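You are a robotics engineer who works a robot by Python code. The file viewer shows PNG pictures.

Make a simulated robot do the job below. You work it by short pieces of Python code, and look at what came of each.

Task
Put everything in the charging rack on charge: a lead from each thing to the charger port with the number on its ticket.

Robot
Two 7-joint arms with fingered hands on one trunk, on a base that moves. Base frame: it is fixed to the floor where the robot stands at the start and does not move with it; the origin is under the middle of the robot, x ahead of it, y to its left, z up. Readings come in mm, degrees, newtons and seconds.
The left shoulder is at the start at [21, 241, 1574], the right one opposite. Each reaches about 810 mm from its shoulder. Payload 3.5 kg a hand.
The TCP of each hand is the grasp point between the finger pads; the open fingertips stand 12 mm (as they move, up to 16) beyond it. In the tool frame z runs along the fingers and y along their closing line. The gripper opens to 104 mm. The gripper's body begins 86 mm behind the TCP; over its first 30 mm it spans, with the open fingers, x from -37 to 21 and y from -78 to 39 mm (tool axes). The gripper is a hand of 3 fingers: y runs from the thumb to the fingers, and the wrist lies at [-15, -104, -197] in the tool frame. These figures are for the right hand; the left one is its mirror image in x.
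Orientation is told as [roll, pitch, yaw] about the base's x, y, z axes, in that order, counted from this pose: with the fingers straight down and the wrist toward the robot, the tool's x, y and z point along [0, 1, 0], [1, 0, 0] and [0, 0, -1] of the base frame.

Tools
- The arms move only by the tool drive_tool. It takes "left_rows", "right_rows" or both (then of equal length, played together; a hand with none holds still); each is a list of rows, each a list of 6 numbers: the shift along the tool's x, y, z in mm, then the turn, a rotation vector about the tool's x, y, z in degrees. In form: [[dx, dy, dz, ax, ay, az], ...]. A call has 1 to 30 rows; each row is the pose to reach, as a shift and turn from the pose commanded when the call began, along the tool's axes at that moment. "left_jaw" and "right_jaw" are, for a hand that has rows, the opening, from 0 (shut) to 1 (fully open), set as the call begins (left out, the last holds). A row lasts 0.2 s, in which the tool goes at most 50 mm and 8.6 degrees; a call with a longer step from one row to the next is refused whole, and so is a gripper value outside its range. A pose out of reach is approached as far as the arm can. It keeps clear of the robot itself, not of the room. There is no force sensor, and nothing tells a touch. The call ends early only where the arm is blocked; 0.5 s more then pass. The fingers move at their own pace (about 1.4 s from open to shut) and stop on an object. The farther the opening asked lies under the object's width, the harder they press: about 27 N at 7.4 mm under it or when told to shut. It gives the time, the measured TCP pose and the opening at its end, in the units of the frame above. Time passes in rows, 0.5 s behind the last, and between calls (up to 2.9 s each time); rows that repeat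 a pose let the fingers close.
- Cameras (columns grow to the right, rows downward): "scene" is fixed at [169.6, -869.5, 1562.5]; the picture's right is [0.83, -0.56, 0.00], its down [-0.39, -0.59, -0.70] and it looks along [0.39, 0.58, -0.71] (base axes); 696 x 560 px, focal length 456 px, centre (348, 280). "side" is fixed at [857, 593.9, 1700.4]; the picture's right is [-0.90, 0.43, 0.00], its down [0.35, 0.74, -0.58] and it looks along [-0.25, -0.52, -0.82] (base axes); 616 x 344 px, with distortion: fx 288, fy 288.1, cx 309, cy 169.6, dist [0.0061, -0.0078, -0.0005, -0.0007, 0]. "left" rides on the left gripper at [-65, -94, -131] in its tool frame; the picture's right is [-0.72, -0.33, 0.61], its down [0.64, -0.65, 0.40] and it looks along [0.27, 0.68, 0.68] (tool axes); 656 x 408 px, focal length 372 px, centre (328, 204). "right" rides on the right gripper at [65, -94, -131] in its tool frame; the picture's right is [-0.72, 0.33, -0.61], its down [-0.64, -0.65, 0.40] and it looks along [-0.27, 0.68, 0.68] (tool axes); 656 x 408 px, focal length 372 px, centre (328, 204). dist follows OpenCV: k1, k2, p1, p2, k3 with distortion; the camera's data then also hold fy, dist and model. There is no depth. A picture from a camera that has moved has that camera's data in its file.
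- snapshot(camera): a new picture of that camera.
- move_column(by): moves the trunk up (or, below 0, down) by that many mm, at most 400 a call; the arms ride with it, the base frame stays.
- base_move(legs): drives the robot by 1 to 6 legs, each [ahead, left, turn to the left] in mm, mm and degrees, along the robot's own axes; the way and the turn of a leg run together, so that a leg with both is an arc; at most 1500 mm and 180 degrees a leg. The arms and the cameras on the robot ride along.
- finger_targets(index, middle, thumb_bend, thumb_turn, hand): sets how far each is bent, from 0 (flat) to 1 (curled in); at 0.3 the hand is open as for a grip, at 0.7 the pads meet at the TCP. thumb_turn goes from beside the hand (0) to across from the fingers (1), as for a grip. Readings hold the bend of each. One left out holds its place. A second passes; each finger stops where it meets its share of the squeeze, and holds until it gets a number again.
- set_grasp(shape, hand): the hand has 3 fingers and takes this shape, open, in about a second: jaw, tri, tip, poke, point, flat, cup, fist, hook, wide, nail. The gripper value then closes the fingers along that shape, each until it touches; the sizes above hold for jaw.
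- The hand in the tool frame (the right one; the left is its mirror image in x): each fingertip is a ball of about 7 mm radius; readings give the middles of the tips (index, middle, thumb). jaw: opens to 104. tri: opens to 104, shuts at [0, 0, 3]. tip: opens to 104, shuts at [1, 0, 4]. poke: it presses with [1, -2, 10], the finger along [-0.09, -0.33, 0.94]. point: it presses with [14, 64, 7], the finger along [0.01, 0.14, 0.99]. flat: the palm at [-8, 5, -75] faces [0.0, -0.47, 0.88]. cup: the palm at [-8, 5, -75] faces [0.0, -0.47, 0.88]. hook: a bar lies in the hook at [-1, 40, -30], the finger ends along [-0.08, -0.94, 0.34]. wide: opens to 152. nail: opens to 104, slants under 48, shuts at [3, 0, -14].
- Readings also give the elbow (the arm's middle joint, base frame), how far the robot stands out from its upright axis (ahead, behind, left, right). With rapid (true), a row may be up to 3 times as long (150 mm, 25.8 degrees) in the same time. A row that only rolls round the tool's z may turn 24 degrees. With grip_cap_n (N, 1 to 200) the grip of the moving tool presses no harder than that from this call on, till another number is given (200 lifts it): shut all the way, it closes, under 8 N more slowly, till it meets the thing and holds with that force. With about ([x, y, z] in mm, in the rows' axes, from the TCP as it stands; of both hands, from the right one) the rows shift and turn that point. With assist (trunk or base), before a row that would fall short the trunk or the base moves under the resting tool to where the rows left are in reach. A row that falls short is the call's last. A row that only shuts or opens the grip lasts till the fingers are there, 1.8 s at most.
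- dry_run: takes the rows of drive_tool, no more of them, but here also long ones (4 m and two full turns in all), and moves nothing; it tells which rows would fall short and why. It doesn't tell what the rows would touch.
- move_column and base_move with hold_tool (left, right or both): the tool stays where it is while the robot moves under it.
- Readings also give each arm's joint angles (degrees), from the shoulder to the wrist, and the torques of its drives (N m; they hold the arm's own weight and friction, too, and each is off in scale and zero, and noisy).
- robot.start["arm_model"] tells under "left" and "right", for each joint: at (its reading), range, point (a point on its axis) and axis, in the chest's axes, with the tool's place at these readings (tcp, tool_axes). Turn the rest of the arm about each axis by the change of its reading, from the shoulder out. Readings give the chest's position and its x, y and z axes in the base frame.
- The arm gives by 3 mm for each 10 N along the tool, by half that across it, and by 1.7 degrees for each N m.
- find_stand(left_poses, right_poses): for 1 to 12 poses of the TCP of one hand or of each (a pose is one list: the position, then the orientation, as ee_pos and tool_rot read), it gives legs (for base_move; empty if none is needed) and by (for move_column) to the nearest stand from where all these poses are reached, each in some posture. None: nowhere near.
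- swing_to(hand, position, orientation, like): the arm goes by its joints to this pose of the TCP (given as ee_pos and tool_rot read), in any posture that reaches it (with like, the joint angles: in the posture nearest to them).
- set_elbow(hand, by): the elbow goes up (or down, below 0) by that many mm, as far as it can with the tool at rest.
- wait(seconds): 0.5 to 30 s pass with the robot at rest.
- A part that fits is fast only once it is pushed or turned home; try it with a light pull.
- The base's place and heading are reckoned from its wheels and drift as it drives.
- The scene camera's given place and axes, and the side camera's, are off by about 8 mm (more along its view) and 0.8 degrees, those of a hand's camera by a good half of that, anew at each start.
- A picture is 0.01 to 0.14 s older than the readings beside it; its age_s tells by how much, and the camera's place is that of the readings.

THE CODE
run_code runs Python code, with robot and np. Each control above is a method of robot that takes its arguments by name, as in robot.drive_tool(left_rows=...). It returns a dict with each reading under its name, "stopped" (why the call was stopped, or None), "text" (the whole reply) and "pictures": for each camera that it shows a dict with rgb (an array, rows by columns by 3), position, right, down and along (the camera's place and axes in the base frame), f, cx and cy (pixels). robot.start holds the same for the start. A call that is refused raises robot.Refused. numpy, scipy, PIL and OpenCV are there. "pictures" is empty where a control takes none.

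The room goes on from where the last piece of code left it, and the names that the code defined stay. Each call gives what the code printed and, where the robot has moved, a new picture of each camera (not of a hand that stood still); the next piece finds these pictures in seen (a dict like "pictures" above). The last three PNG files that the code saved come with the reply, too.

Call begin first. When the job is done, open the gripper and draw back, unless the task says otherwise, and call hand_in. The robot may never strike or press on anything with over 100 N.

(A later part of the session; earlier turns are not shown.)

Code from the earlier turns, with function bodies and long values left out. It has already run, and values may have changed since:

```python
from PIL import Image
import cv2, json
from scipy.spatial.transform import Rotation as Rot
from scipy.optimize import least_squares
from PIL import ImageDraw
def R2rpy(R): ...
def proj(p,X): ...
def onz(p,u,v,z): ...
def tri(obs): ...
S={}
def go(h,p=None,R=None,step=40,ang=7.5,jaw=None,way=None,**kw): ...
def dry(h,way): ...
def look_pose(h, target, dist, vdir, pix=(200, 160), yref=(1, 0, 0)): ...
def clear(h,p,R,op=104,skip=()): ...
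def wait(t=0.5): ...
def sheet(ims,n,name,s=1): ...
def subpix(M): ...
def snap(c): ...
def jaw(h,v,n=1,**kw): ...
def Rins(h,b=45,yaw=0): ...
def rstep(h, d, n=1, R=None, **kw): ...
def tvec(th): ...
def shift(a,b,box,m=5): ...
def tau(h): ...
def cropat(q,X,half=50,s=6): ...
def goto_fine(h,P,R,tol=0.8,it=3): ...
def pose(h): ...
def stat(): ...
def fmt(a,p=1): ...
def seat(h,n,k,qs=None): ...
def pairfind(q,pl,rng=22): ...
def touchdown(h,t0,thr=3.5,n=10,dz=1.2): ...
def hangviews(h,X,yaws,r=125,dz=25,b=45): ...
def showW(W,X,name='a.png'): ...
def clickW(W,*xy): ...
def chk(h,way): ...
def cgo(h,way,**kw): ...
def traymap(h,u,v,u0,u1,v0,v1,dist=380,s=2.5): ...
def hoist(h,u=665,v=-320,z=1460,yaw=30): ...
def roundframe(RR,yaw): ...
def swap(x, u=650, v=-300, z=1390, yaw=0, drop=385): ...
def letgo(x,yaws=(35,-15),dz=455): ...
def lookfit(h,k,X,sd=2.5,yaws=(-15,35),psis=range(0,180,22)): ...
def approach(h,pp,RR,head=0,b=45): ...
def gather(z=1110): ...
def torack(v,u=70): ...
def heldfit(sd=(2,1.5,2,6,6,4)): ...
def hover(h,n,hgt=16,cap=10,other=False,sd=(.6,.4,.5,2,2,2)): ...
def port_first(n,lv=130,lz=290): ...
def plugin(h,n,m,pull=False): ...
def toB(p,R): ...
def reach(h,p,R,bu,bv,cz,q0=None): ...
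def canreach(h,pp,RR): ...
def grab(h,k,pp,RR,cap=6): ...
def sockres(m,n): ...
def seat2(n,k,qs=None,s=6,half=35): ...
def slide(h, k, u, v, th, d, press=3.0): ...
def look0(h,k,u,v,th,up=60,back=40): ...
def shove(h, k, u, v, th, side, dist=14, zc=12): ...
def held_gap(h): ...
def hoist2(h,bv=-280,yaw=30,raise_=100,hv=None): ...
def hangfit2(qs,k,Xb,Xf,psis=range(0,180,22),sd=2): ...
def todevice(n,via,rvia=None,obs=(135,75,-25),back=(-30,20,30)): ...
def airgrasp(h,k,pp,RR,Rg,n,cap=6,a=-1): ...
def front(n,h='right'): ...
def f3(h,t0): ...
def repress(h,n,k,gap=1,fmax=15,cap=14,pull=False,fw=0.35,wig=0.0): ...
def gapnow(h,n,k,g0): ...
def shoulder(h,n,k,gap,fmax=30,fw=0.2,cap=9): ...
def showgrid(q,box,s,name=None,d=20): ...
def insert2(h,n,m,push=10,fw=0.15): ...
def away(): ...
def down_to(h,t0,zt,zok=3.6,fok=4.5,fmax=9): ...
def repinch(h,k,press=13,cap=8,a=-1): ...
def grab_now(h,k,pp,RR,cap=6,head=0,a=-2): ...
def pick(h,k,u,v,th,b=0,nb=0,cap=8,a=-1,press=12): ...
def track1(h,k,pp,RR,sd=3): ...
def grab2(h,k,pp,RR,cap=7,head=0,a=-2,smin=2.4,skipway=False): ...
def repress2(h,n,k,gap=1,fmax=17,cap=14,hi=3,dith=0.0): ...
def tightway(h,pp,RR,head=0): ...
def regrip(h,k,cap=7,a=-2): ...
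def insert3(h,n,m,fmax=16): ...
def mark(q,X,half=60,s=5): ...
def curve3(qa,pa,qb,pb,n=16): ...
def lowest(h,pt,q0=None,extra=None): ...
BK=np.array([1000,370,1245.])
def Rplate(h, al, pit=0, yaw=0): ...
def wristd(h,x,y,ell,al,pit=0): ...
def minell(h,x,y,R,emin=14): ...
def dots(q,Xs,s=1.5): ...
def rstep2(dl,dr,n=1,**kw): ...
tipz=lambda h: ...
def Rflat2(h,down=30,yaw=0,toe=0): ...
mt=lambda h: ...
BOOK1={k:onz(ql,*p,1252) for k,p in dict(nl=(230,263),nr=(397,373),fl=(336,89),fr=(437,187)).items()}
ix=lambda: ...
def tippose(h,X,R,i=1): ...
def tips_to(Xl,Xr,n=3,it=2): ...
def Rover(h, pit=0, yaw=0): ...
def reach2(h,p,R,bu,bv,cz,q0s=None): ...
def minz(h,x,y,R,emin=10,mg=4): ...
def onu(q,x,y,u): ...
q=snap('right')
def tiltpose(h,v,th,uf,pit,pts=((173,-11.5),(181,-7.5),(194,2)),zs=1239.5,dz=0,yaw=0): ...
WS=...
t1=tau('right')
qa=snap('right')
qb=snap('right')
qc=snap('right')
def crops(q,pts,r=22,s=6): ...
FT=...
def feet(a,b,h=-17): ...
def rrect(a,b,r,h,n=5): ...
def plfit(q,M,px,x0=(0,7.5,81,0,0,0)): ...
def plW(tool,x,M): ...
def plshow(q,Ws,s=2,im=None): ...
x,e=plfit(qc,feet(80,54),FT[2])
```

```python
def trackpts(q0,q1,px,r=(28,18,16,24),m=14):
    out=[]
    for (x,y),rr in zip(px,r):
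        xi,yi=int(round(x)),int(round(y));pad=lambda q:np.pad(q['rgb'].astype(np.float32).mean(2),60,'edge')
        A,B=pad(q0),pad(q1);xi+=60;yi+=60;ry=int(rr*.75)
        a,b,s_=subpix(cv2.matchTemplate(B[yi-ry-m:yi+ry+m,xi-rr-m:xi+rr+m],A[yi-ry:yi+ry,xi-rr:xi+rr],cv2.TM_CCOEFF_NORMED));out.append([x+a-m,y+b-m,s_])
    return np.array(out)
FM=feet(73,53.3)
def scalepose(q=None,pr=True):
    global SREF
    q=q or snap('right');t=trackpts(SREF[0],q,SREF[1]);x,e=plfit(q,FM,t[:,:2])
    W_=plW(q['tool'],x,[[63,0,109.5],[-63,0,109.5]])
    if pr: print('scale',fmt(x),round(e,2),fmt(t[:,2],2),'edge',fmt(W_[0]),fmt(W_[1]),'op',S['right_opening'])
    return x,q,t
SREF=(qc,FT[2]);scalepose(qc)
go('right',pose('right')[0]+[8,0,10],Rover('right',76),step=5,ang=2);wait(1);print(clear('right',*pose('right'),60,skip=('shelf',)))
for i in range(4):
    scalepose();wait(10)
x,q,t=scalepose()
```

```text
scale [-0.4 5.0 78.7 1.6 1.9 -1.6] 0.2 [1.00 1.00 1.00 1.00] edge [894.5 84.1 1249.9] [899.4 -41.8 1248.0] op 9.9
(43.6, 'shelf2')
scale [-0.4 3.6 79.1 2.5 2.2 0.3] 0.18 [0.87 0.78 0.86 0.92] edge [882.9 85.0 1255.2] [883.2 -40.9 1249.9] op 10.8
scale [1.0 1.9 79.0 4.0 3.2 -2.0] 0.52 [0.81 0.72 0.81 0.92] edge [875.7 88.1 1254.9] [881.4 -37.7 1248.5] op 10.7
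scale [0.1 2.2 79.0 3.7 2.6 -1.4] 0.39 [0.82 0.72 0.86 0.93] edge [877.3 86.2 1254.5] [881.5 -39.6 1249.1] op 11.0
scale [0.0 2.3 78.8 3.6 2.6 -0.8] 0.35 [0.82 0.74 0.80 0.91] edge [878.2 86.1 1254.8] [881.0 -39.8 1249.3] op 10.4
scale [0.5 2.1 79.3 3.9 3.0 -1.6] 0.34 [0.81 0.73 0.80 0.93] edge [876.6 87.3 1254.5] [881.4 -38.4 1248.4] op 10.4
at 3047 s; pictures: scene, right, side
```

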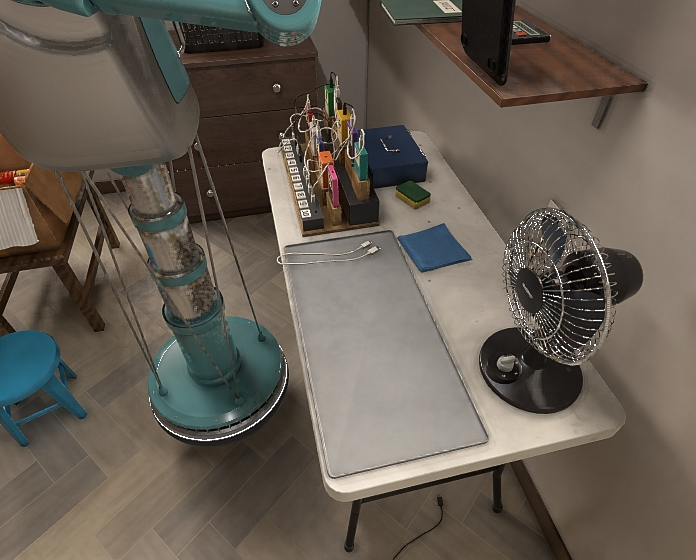

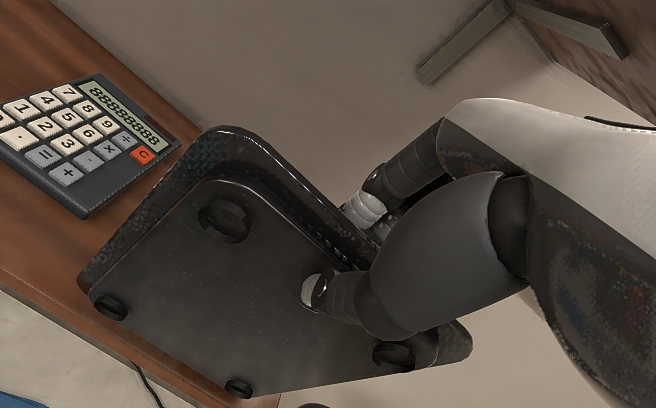

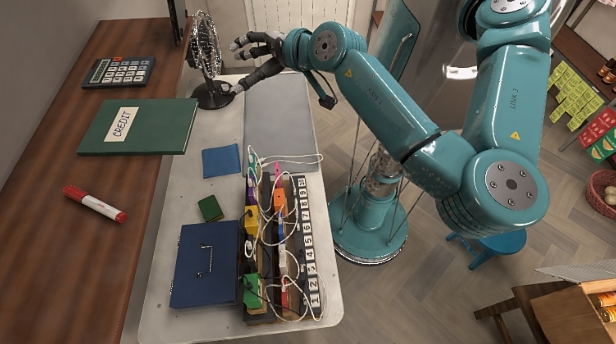

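```python
rstep('right',[4,0,12],5);wait(1);print(clear('right',*pose('right'),60,skip=('shelf',)))
for i in range(3):
    scalepose();wait(8)
x,q,t=scalepose()
d=snap('left');sheet([cropat(d,[880,16,1250],60,5),cropat(snap('scene'),[880,16,1250],60,5)],2,'a.png')
```

```text
(30.9, 'shelf2')
scale [0.4 2.1 79.3 3.9 2.9 -1.6] 0.43 [0.81 0.69 0.54 0.92] edge [879.8 86.1 1267.1] [884.5 -39.7 1261.1] op 10.4
scale [2.4 -1.7 64.9 -1.2 -0.0 1.8] 5.4 [0.24 0.00 0.00 0.00] edge [886.9 82.3 1279.8] [882.9 -43.6 1278.6] op 9.4
scale [-0.8 1.3 76.8 3.3 1.5 -1.0] 7.56 [0.67 0.00 0.00 0.89] edge [880.9 82.4 1268.1] [883.6 -43.5 1264.8] op 10.3
scale [-1.0 1.5 77.2 3.6 1.6 -1.1] 7.53 [0.67 0.00 0.00 0.88] edge [880.4 82.2 1267.8] [883.5 -43.7 1264.5] op 10.3
at 3073 s; pictures: scene, right, side, a.png
```

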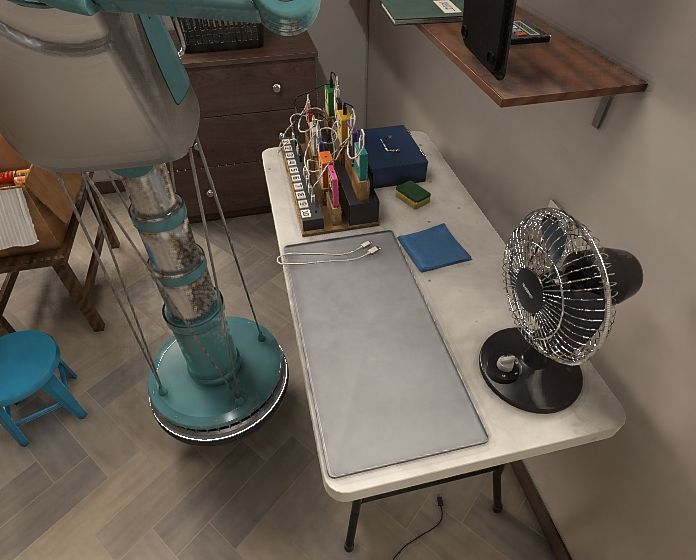

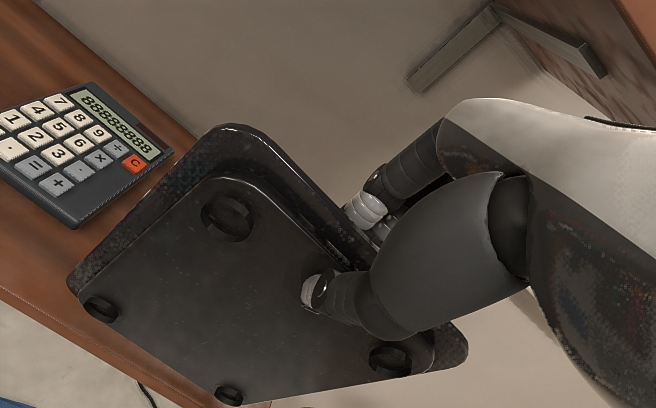

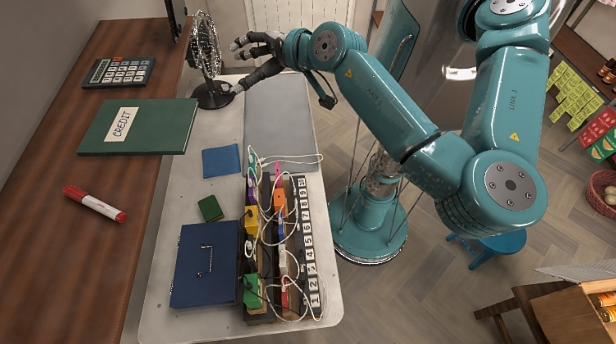

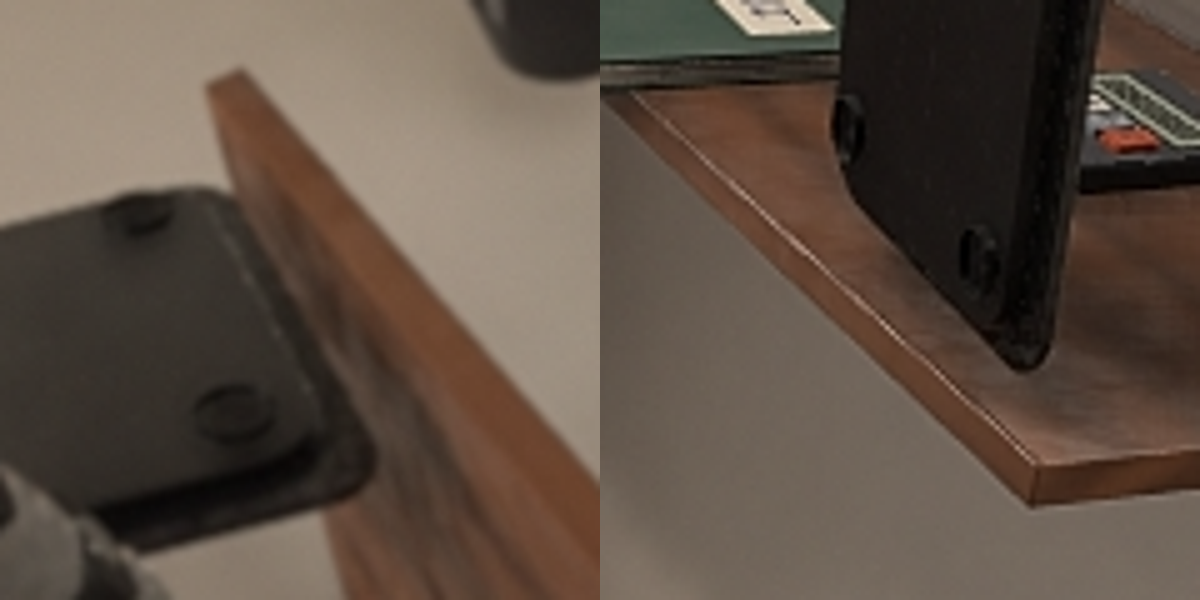

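```python
for yr in[(1,0,0),(1,0,1),(0.3,0,1),(1,0,-.5)]:
    p,R=look_pose('left',[850,16,1380],290,[0.12,-1,-0.1],(150,170),yr);print(fmt(p),R2rpy(R).round(),clear('left',p,R),dry('left',[(p,R)])[:60])
p,R=look_pose('left',[850,16,1380],290,[0.12,-1,-0.1],(150,170),(1,0,0))
```

```text
[849.1 164.3 1317.8] [-77.   2. -25.] (54.3, 'shelf') left hand would fall short: row 1 (row 1: the arm is stretch
[898.1 166.8 1351.6] [-49. -33. -38.] (69.4, 'shelf') left hand would fall short: row 1 (row 1: the arm is stretch
[910.7 164.8 1387.2] [-18. -49. -62.] (89.7, 'shelf') left hand would fall short: row 1 (row 1: the arm is stretch
[813.2 160.0 1318.5] [-91.  25. -26.] (21.1, 'shelf') left hand would fall short: row 1 (row 1: the arm is stretch
at 3073 s; pictures: scene, side
```

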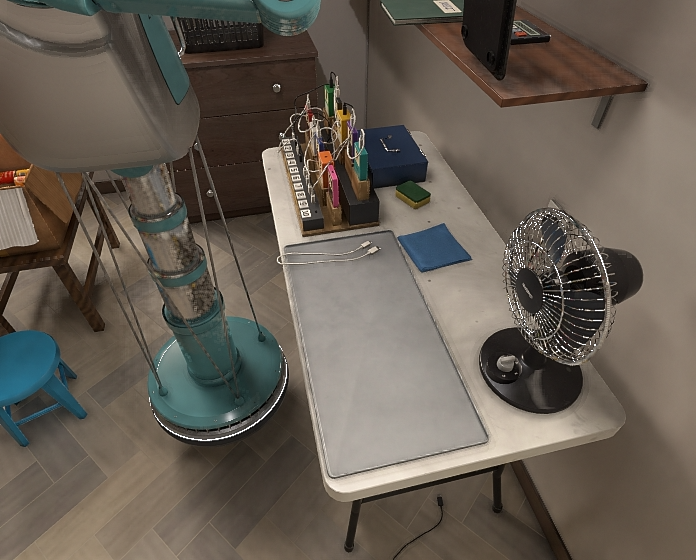

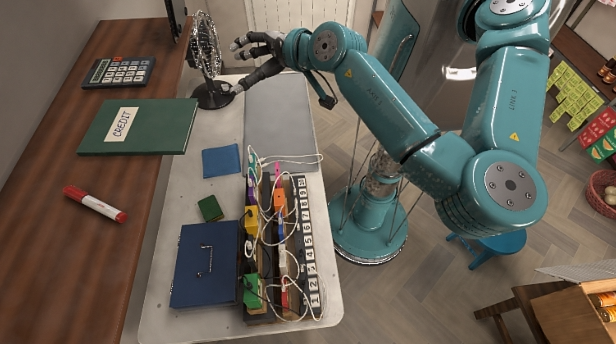

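```python
p,R=look_pose('left',[840,16,1380],300,[0.45,-1,-0.1],(150,170),(0.6,-0.5,-0.5));print(fmt(p),R2rpy(R).round(),clear('left',p,R),dry('left',[(p,R)])[:60])
q=snap('right');sheet(crops(q,[(227,220),(101,309),(230,395),(390,361)],30,5),4,'b.png')
```

```text
[730.3 137.0 1334.0] [-111.   45.  -18.] (78.7, 'shelf') every row is in reach
left fingertips at the last pose, as n
at 3073 s; pictures: scene, side, b.png
```

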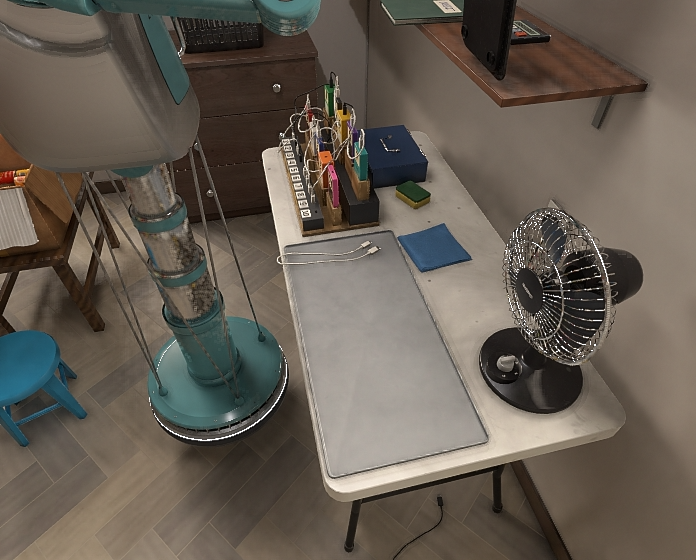

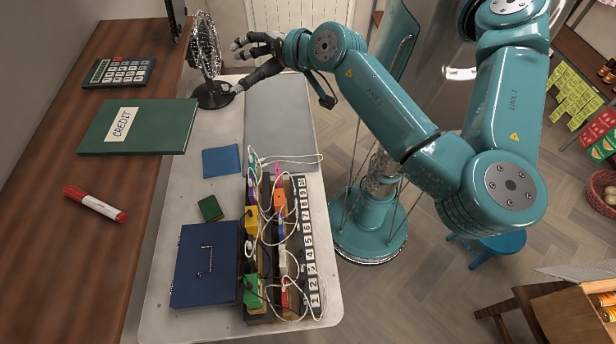

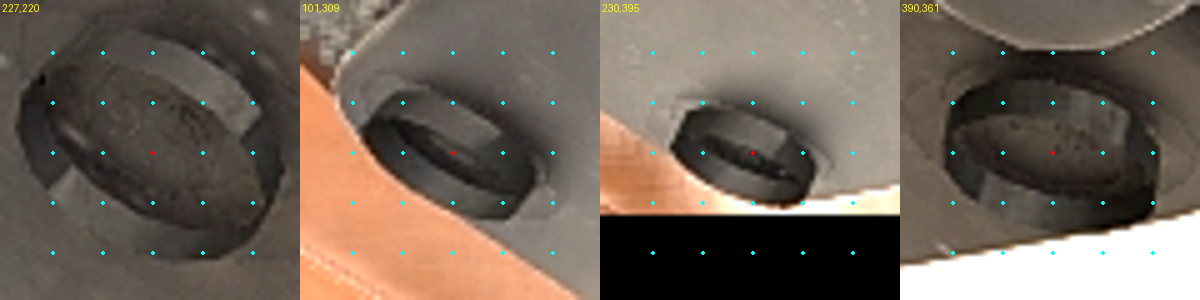

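```python
SREF=(q,np.array([(226.5,218.5),(100.5,309),(228.3,395.2),(389.8,361.3)]))
def scalepose(q=None,pr=True,m=16):
    global SREF
    q=q or snap('right');t=trackpts(SREF[0],q,SREF[1],m=m);ok=t[:,2]>0.55
    x,e=plfit(q,FM[ok],t[ok,:2],SX[0]) if ok.sum()>=3 else (SX[0],99)
    if e<1.5: SX[0]=x;SREF=(q,proj(q,plW(q['tool'],x,FM)))
    W_=plW(q['tool'],x,[[63,0,109.5],[-63,0,109.5]])
    if pr: print(S['time'],'scale',fmt(x),round(e,2),fmt(t[:,2],2),'edge',fmt(W_[0]),fmt(W_[1]),'tips',S['right_fingertips'])
    return x,q,t
SX=[np.array([0,2,79,4,2,-1.])]
scalepose(q)
cgo('left',[(p,R)],step=20);scalepose()
jaw('right',0,n=2,grip_cap_n=16)
for i in range(5):
    scalepose();wait(1)
d=snap('left');cropat(d,[850,16,1400],130,3.5).save('a.png')
```

```text
3073.0 scale [2.4 -1.2 79.5 5.8 4.7 -0.2] 0.06 [1.00 1.00 1.00 1.00] edge [874.4 91.5 1268.2] [876.9 -34.0 1257.7] tips [[1.1, 12.1, 3.8], [-11.8, 12.9, 3.1], [-3.3, -10.6, 1.5]]
3077.6 scale [2.3 -1.2 79.6 5.9 4.7 -0.3] 0.08 [0.95 0.97 0.98 0.99] edge [874.4 90.9 1267.8] [877.0 -34.6 1257.6] tips [[1.1, 12.1, 3.8], [-11.8, 12.9, 3.1], [-3.3, -10.6, 1.5]]
3078.5 scale [2.3 -1.2 79.6 5.9 4.7 -0.3] 99 [0.67 0.00 0.74 0.00] edge [874.4 91.4 1267.9] [877.0 -34.1 1257.5] tips [[8.0, 12.5, 4.1], [-12.3, 15.3, 3.3], [-3.6, -9.7, 2.0]]
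3079.5 scale [2.3 -1.2 79.6 5.9 4.7 -0.3] 99 [0.70 0.00 0.43 0.82] edge [874.4 91.4 1267.9] [877.0 -34.1 1257.5] tips [[7.6, 13.1, 3.6], [-11.9, 15.2, 3.0], [-2.5, -10.3, 2.1]]
3080.5 scale [3.4 -6.5 80.2 9.4 4.1 -1.4] 0.0 [0.75 0.92 0.00 0.91] edge [861.6 91.2 1264.4] [866.0 -34.4 1255.6] tips [[7.6, 13.1, 3.6], [-11.1, 15.8, 3.5], [-0.3, -10.3, 3.5]]
3081.5 scale [3.3 -6.7 79.7 9.4 4.0 -1.3] 0.1 [0.92 0.98 0.93 0.98] edge [861.5 91.0 1264.7] [865.7 -34.6 1256.1] tips [[7.6, 13.1, 3.6], [-11.1, 15.8, 3.5], [-0.3, -10.3, 3.5]]
3082.5 scale [3.2 -6.0 79.7 8.2 4.0 2.6] 0.38 [0.82 0.92 0.93 0.85] edge [869.0 91.1 1265.7] [864.7 -34.4 1255.8] tips [[5.6, 13.8, 3.2], [-12.4, 14.2, 2.7], [0.6, -9.4, 3.3]]
Traceback (most recent call last):
  File "code354", line 16, in <module>
    d=snap('left');cropat(d,[850,16,1400],130,3.5).save('a.png')
                   ~~~~~~^^^^^^^^^^^^^^^^^^^^^^^^^
  File "code38", line 7, in cropat
    return Image.fromarray(q['rgb']).crop((x0,y0,x0+2*half,y0+2*half)).resize((2*half*s,)*2,Image.BICUBIC)
           ~~~~~~~~~~~~~~~~~~~~~~~~~~~~~~~~~~~~~~~~~~~~~~~~~~~~~~~~~~~~~~~~~~^^^^^^^^^^^^^^^^^^^^^^^^^^^^^
TypeError: 'float' object cannot be interpreted as an integer
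at 3083 s; pictures: scene, left, side
```

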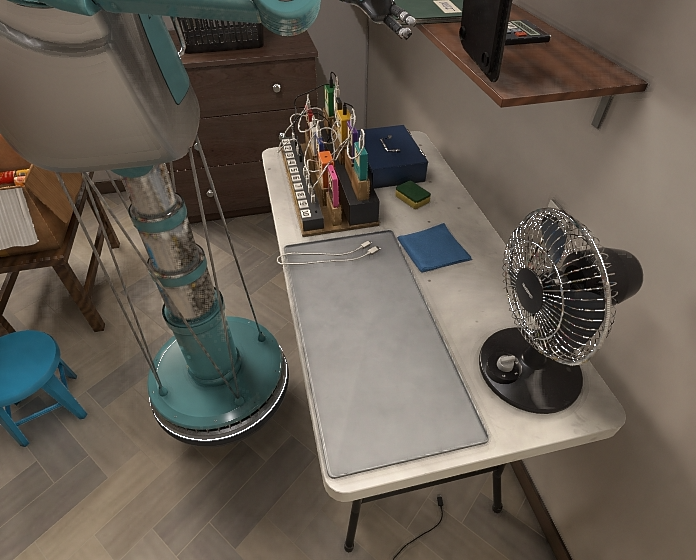

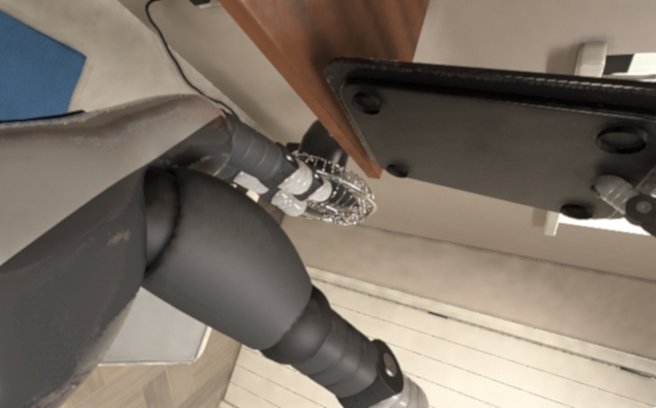

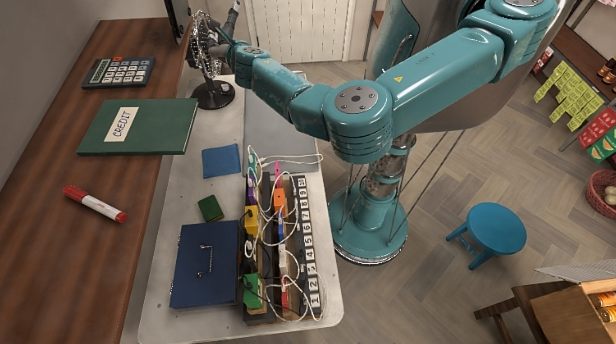

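```python
jaw('right',0,n=2,grip_cap_n=200)
go('right',[858,17.5,1440],Rover('right',66),step=5,ang=2);wait(1);print(clear('right',*pose('right'),60,skip=('shelf',)))
rstep('left',[0,0,25],2);wait(.5)
d=snap('left');d['tool']=pose('right');q=snap('right')
P=proj(d,plW(d['tool'],np.array([3,-10,79,15,3,0.]),FM));print(P)
sheet([showgrid(d,(300,20,656,300),2),showgrid(q,(60,90,480,408),1.7)],2,'a.png')
```

```text
(37.4, 'shelf2')
[[566.9 114.8]
 [347.   78.9]
 [384.  144.2]
 [545.5 184.5]]
at 3088 s; pictures: scene, right, left, side, a.png
```

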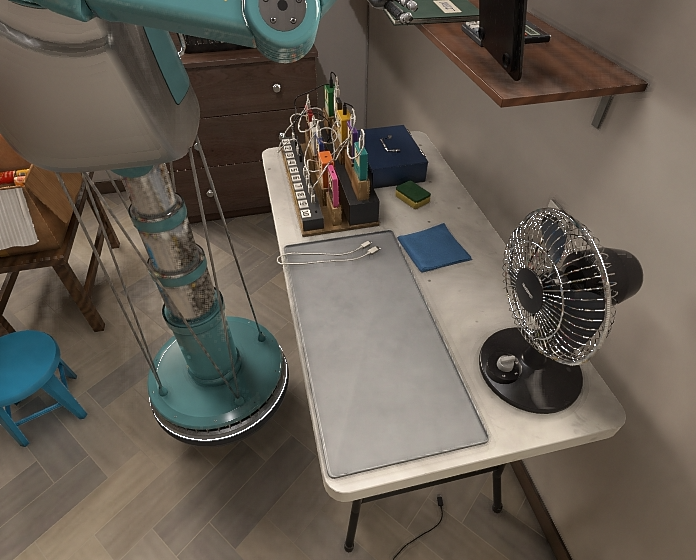

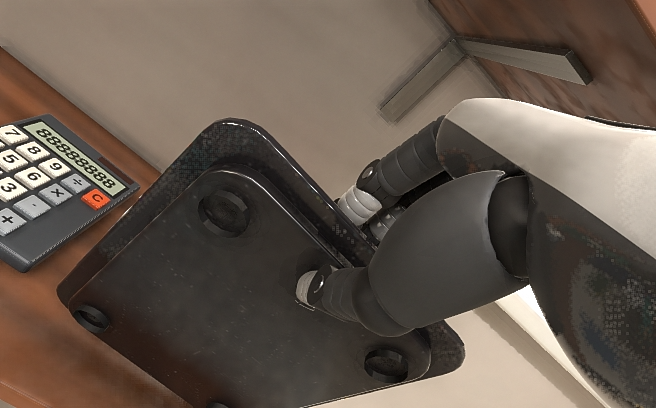

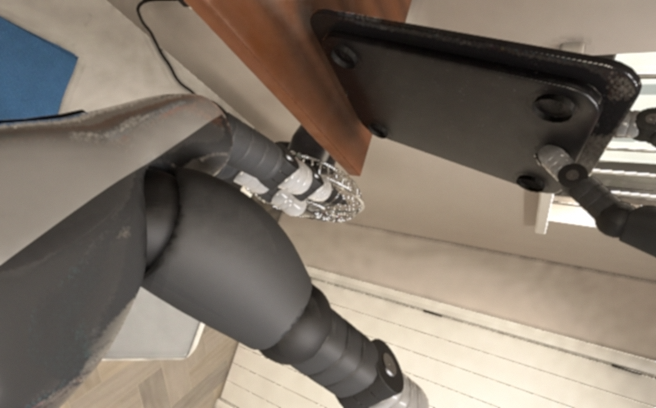

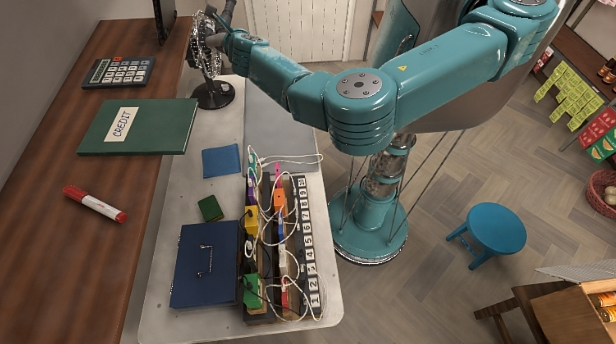

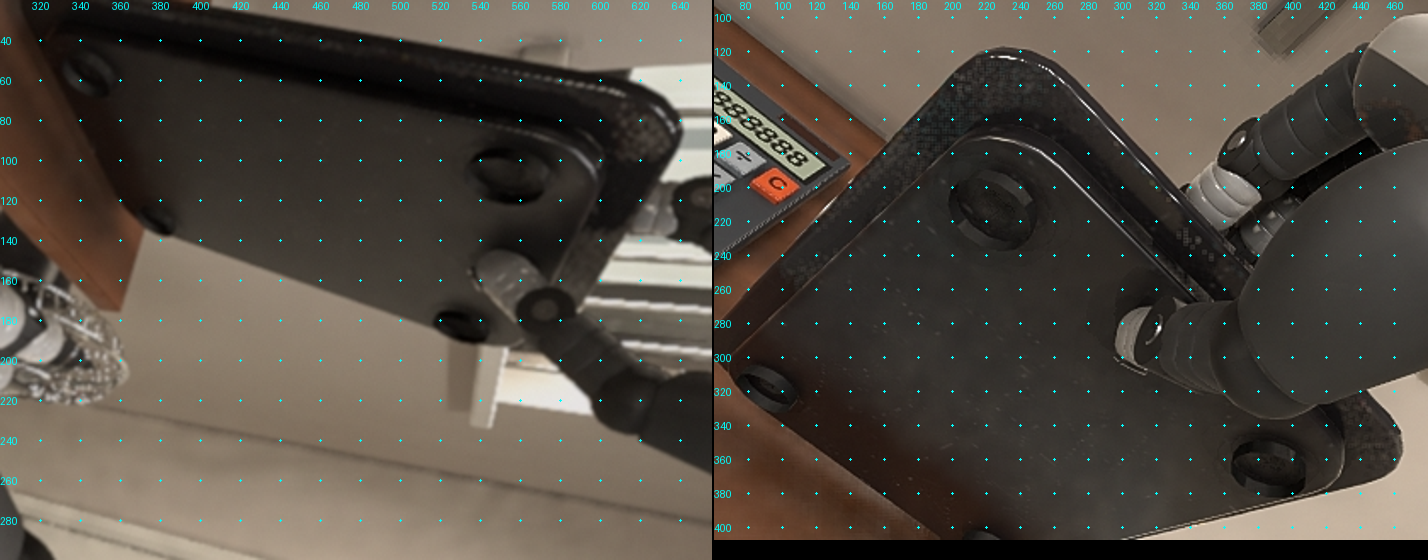

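```python
pr3=np.array([(223.5,212),(91,319),(385.5,365)]);pl4=np.array([(554,107.5),(344,56),(380,130),(531,183)])
x1,e=plfit(q,FM[[0,1,3]],pr3,SX[0]);print(fmt(x1),e);x2,e=plfit(d,FM,pl4,x1);print(fmt(x2),e)
for i,j in((0,0),(1,1),(3,2)): print(tri([(q,*pr3[j]),(d,*pl4[i])]))
SX[0]=x1;SREF=(q,proj(q,plW(q['tool'],x1,FM)))
def scalepose(q=None,pr=True,m=16):
    global SREF
    q=q or snap('right');use=[i for i in range(4) if SREF[1][i,1]<392];r=np.array((28,18,16,24))[use]
    t=trackpts(SREF[0],q,SREF[1][use],r,m=m);ok=t[:,2]>0.5
    x,e=plfit(q,FM[use][ok],t[ok,:2],SX[0]) if ok.sum()>=3 else (SX[0],99)
    if e<1.5: SX[0]=x;SREF=(q,proj(q,plW(q['tool'],x,FM)))
    W_=plW(q['tool'],x,[[63,0,109.5],[-63,0,109.5],[0,0,0],[0,0,100]]);ang=np.degrees(np.arcsin((W_[2,2]-W_[3,2])/100))
    if pr: print(S['time'],'scale',fmt(x),round(e,2),fmt(t[:,2],2),'edge',fmt(W_[0],0),fmt(W_[1],0),'slope',round(ang,1),'op',S['right_opening'])
    return x,q,t
for i in range(3): scalepose();wait(3)
for pit in(60,54):
    go('right',[856,17.5,1438],Rover('right',pit),step=5,ang=3)
    for i in range(3): scalepose();wait(2.5)
```

```text
[2.7 -6.5 81.1 10.0 3.7 3.0] 3.3098318236317196e-11
[7.8 -6.1 86.4 9.5 3.7 2.4] 0.5886976771653949
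(array([ 858.1,   70.2, 1429.6]), [0.7, 0.7])
(array([ 894. ,   81. , 1283.7]), [0.0, 0.0])
(array([ 857. ,  -42.5, 1420. ]), [0.2, 0.2])
3088.0 scale [2.7 -6.5 81.2 10.0 3.7 3.0] 0.0 [1.00 1.00 1.00] edge [913 92 1262] [909 -33 1252] slope 75.6 op 7.5
3091.0 scale [2.9 -6.6 81.3 10.2 3.7 2.0] 0.0 [0.90 0.98 0.91] edge [911 92 1261] [910 -33 1252] slope 75.8 op 7.4
3094.0 scale [2.9 -6.6 81.3 10.2 3.7 1.9] 0.0 [0.98 0.99 0.99] edge [911 92 1261] [910 -33 1252] slope 75.8 op 7.4
3097.9 scale [3.8 -8.7 81.1 11.8 4.4 0.7] 0.0 [0.83 0.89 0.85] edge [923 93 1265] [926 -33 1255] slope 71.3 op 7.4
3100.4 scale [3.5 -8.5 81.1 11.6 4.2 0.6] 0.0 [0.91 0.98 0.94] edge [924 92 1265] [927 -34 1255] slope 71.0 op 7.4
3102.9 scale [4.1 -8.5 81.0 11.5 4.2 1.2] 0.0 [0.88 0.97 0.91] edge [925 93 1265] [927 -33 1255] slope 70.8 op 7.5
3106.3 scale [4.0 -9.6 81.1 12.4 4.1 1.3] 0.0 [0.87 0.88 0.90] edge [937 92 1270] [939 -34 1262] slope 65.9 op 7.5
3108.8 scale [4.0 -9.7 81.1 12.4 4.1 1.3] 0.0 [0.96 0.98 0.98] edge [937 92 1270] [939 -34 1262] slope 66.0 op 7.5
3111.3 scale [4.7 -9.8 80.5 12.1 4.3 2.9] 0.0 [0.92 0.95 0.85] edge [939 93 1272] [938 -32 1261] slope 65.6 op 7.4
at 3114 s; pictures: scene, right, side
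```

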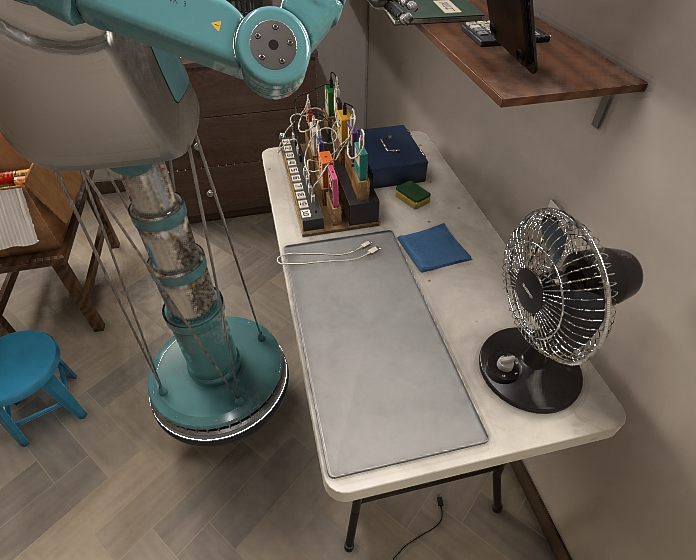

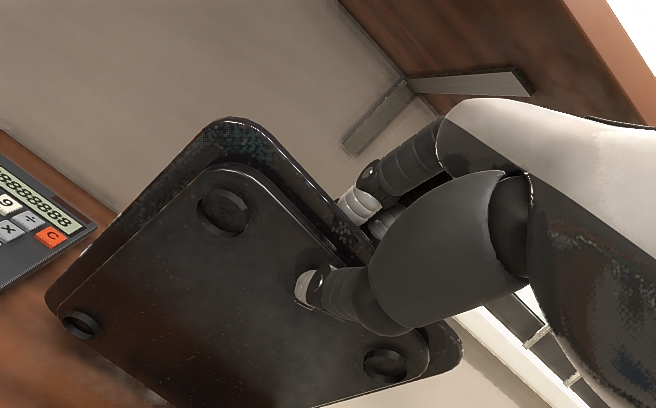

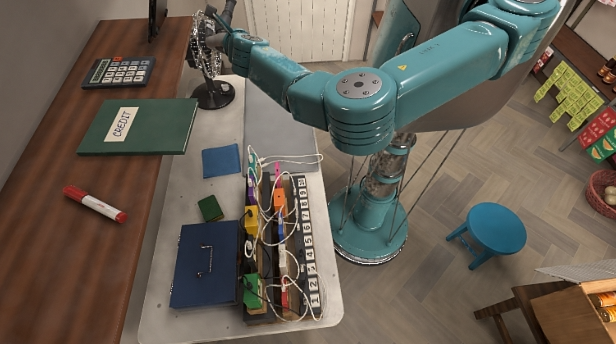

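```python
go('right',[856,17.5,1438],Rover('right',70),step=5,ang=2);wait(.5);scalepose(m=22)
jaw('left',0.42,n=3)
YB=-4.4;RB=Rover('left',5,YB);eB=tvec(YB)
NB=np.array([802,391.8,1245.8])
w=[([690,280,1370],Rins('left',25)),([700,385,1340],Rover('left',20,-35)),(NB-60*eB+[0,0,15],RB),(NB-30*eB,RB)]
cgo('left',w,step=25);wait(.5);stat()
q=snap('left');print(S['left_fingertips'],BOOK1)
BK=np.array([[797,313.6,0],[806.7,469.9,0],[1014,453,0],[1005,298,0]])
plshow(q,[BK+[0,0,1252],BK+[0,0,1239.5]]).save('a.png');scalepose()
```

```text
3116.6 scale [3.3 -6.1 80.8 9.7 3.6 1.0] 0.0 [0.72 0.73 0.75] edge [899 91 1257] [898 -35 1249] slope 78.9 op 7.4
Traceback (most recent call last):
  File "code357", line 6, in <module>
    cgo('left',w,step=25);wait(.5);stat()
    ~~~^^^^^^^^^^^^^^^^^^
  File "code87", line 6, in cgo
    way=[(np.array(p,float),R) for p,R in way];chk(h,way);return sgo(h,way=way,**kw)
                                               ~~~^^^^^^^
  File "code87", line 4, in chk
    if 'every row is in reach' not in t: raise Exception(t.split('\n')[0])
                                         ^^^^^^^^^^^^^^^^^^^^^^^^^^^^^^^^^
Exception: left hand would fall short: row 3, 4 (row 3: joint 5, 7 at its end (1 is at the shoulder); short by 40.0 mm and 19.0 degrees; another posture of the arm reaches the last pose; with assist the robot looks for a place from which the rows are in reach)
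at 3119 s; pictures: scene, right, left, side
```

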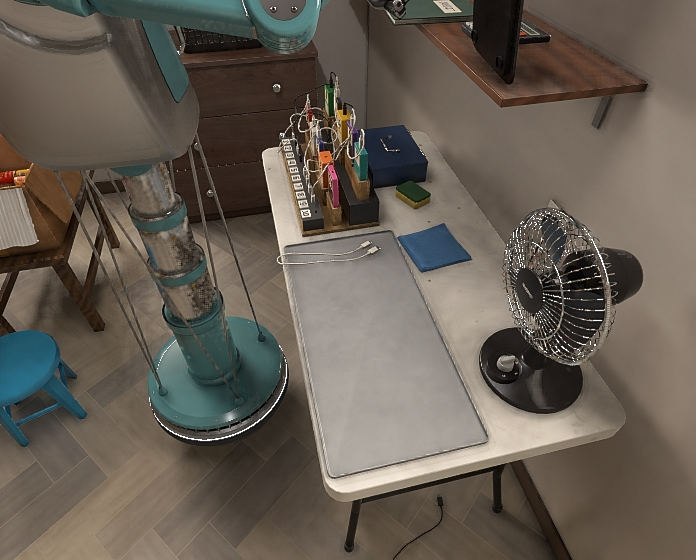

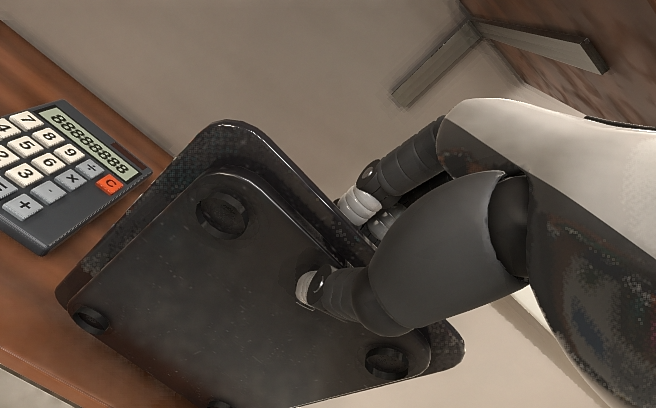

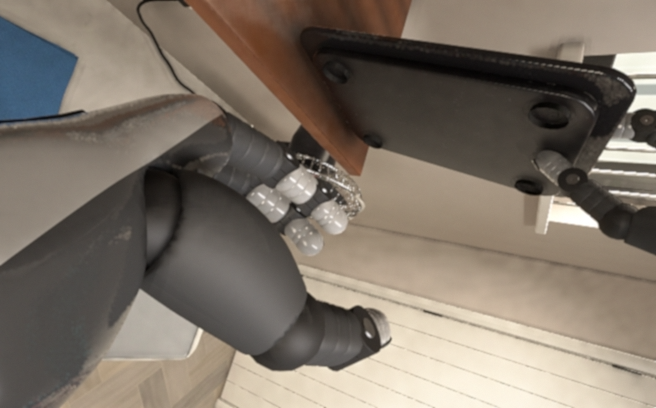

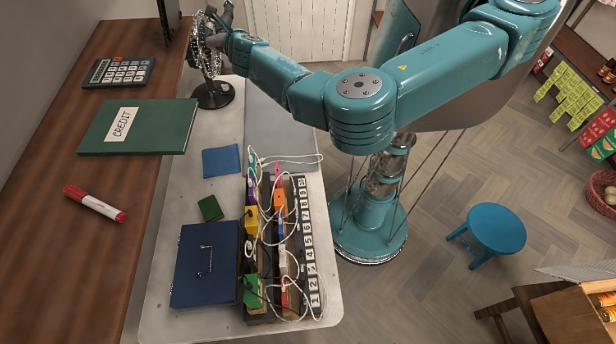

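```python
cgo('left',[([690,260,1370],Rins('left',25)),([685,345,1360],Rins('left',25))],step=25);stat()
w=[([730,385,1360],Rover('left',25,-30)),([750,394,1285],Rover('left',10,-4)),(NB-30*eB,RB)]
print(dry('left',w))
```

```text
base [203.  197.8] -0.5 chest [ 205.7  196.7 1460. ] t 3124.1
left [ 684.8  347.5 1360.1] rpy [ 66.  -1. -90.] open 43.6 q [ 52  59 -47 133  47 -46 -39] elb [ 377.  679. 1370.]
right [ 856.5   16.7 1438.5] rpy [  0. -20.  -0.] open 7.4 q [ 74  14 -30  78  20 -86  25] elb [ 518. -102. 1400.]
every row is in reach
left fingertips at the last pose, as now bent (base frame): [[850.0, 18.0, 1274.0], [858.0, 32.0, 1273.0], [847.0, 26.0, 1216.0]]
at 3124 s; pictures: scene, left, side
```

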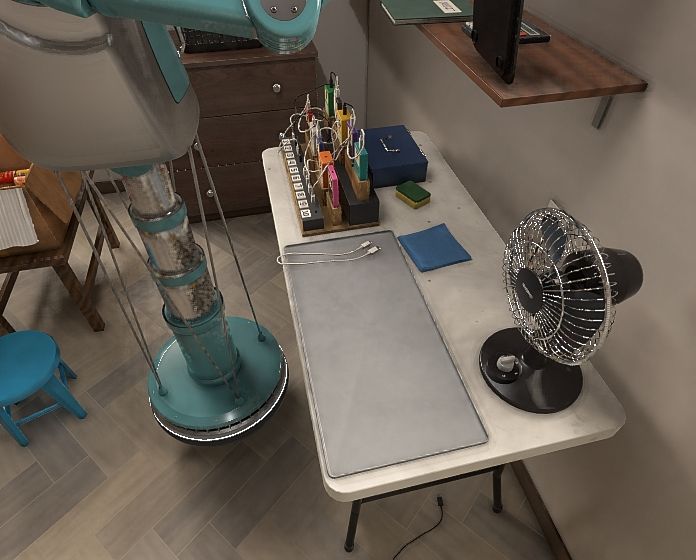

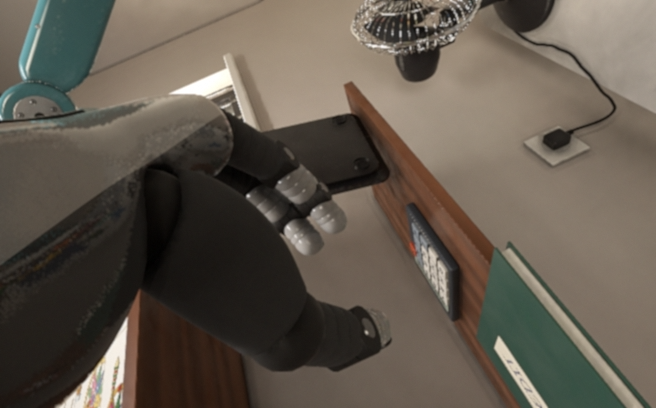

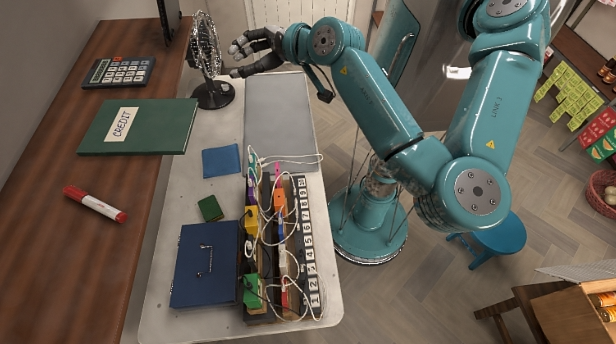

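```python
cgo('left',w,step=25);wait(.5);stat()
q=snap('left');print(S['left_fingertips'])
BK=np.array([[797,313.6,0],[806.7,469.9,0],[1014,453,0],[1005,298,0]])
plshow(q,[BK+[0,0,1252],BK+[0,0,1239.5]]).save('a.png');x=scalepose()
```

```text
base [203.  197.8] -0.5 chest [ 205.6  197.  1460. ] t 3128.5
left [ 770.4  393.9 1247. ] rpy [  4. -85.  -8.] open 43.6 q [  7   6  -8  90  15  27 -10] elb [ 290.  462. 1164.]
right [ 856.4   17.  1438.3] rpy [  0. -20.  -0.] open 8.0 q [ 74  14 -30  78  20 -86  25] elb [ 518. -102. 1400.]
[[-5.9, 28.2, 4.7], [10.7, 27.7, 3.8], [0.4, -29.2, 2.9]]
3128.5 scale [3.2 -5.7 80.5 9.3 3.7 1.3] 0.0 [0.91 0.94 0.85] edge [900 91 1258] [898 -35 1249] slope 78.5 op 8.0
at 3129 s; pictures: scene, left, side, a.png
```

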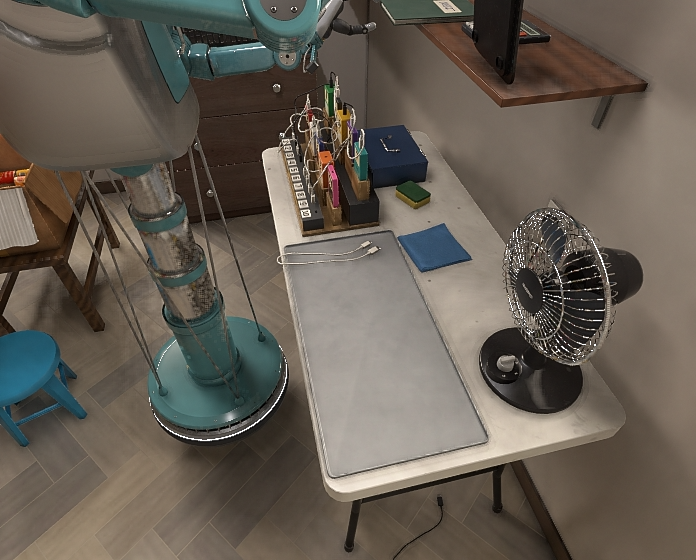

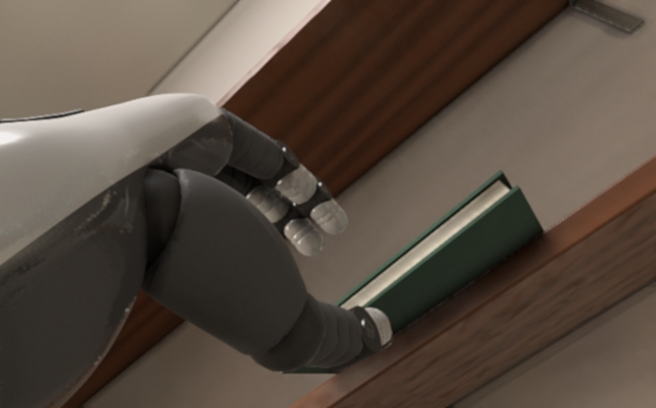

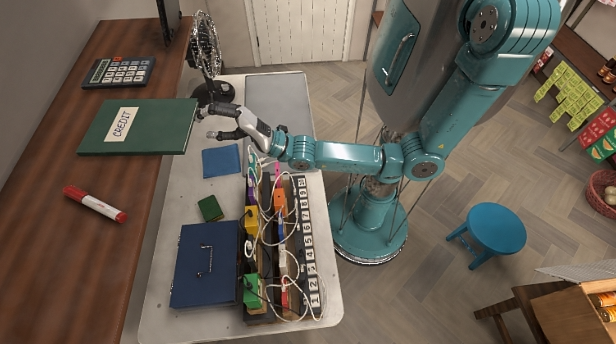

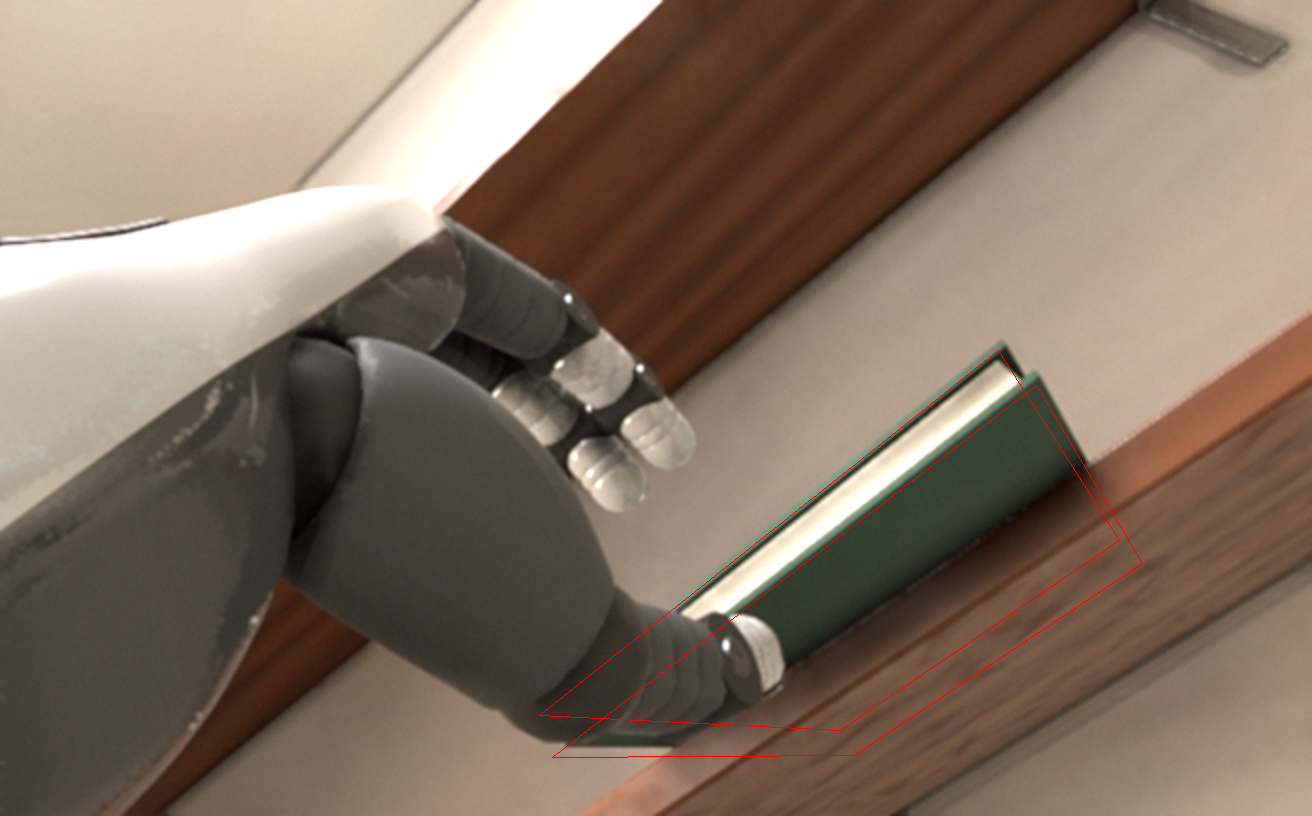

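```python
PG=NB+24*eB+[0,-1,1.5];go('left',PG-5*eB,RB,step=12);goto_fine('left',PG,RB,it=2)
jaw('left',0,n=6,grip_cap_n=200);wait(.5);print(S['left_opening'],S['left_fingertips'],pose('left')[0])
def tiltB(th,uf,pit,dz=0):
    p,R=tiltpose('left',0,th,uf,pit,((185,-6.2),),1240.5,dz,YB);p[1]=PG[1]+(p[0]-PG[0])*np.tan(np.radians(YB));return p,R
WB=[tiltB(th,uf,pit) for th,uf,pit in[(4,1009,7),(10,1003,12),(20,990,20),(30,972,28),(40,952,36),(50,932,44),(60,915,53),(70,903,62)]]
print([clear('left',p,R,60,skip=('shelf',)) for p,R in WB]);chk('left',WB)
go('left',way=WB[:4],step=10,ang=3);wait(.5);print(S['left_opening'],S['left_fingertips']);a=snap('left')
go('left',way=WB[4:],step=10,ang=3);jaw('left',0,n=2,grip_cap_n=200);wait(.5);print(S['left_opening'],S['left_fingertips']);b=snap('left')
x=scalepose();sheet([Image.fromarray(a['rgb']),Image.fromarray(b['rgb'])],2,'a.png')
```

```text
5.2 [[-7.5, 10.7, 4.2], [10.1, 10.1, 4.2], [-1.5, -12.0, 3.7]] [ 825.   387.7 1248.4]
[(176.0, 'back'), (213.4, 'back'), (209.1, 'shelf2'), (179.4, 'shelf2'), (153.0, 'shelf2'), (123.9, 'shelf2'), (92.2, 'shelf2'), (64.6, 'shelf2')]
5.6 [[-7.5, 10.7, 4.2], [10.1, 10.1, 4.2], [-1.0, -10.9, 2.6]]
5.1 [[-7.5, 10.7, 4.2], [8.6, 9.9, 4.7], [-1.4, -10.9, 2.8]]
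3141.9 scale [3.4 -6.2 80.7 9.8 3.9 -0.4] 0.0 [0.90 0.95 0.81] edge [896 91 1257] [899 -34 1248] slope 79.1 op 7.2
at 3142 s; pictures: scene, left, side, a.png
```

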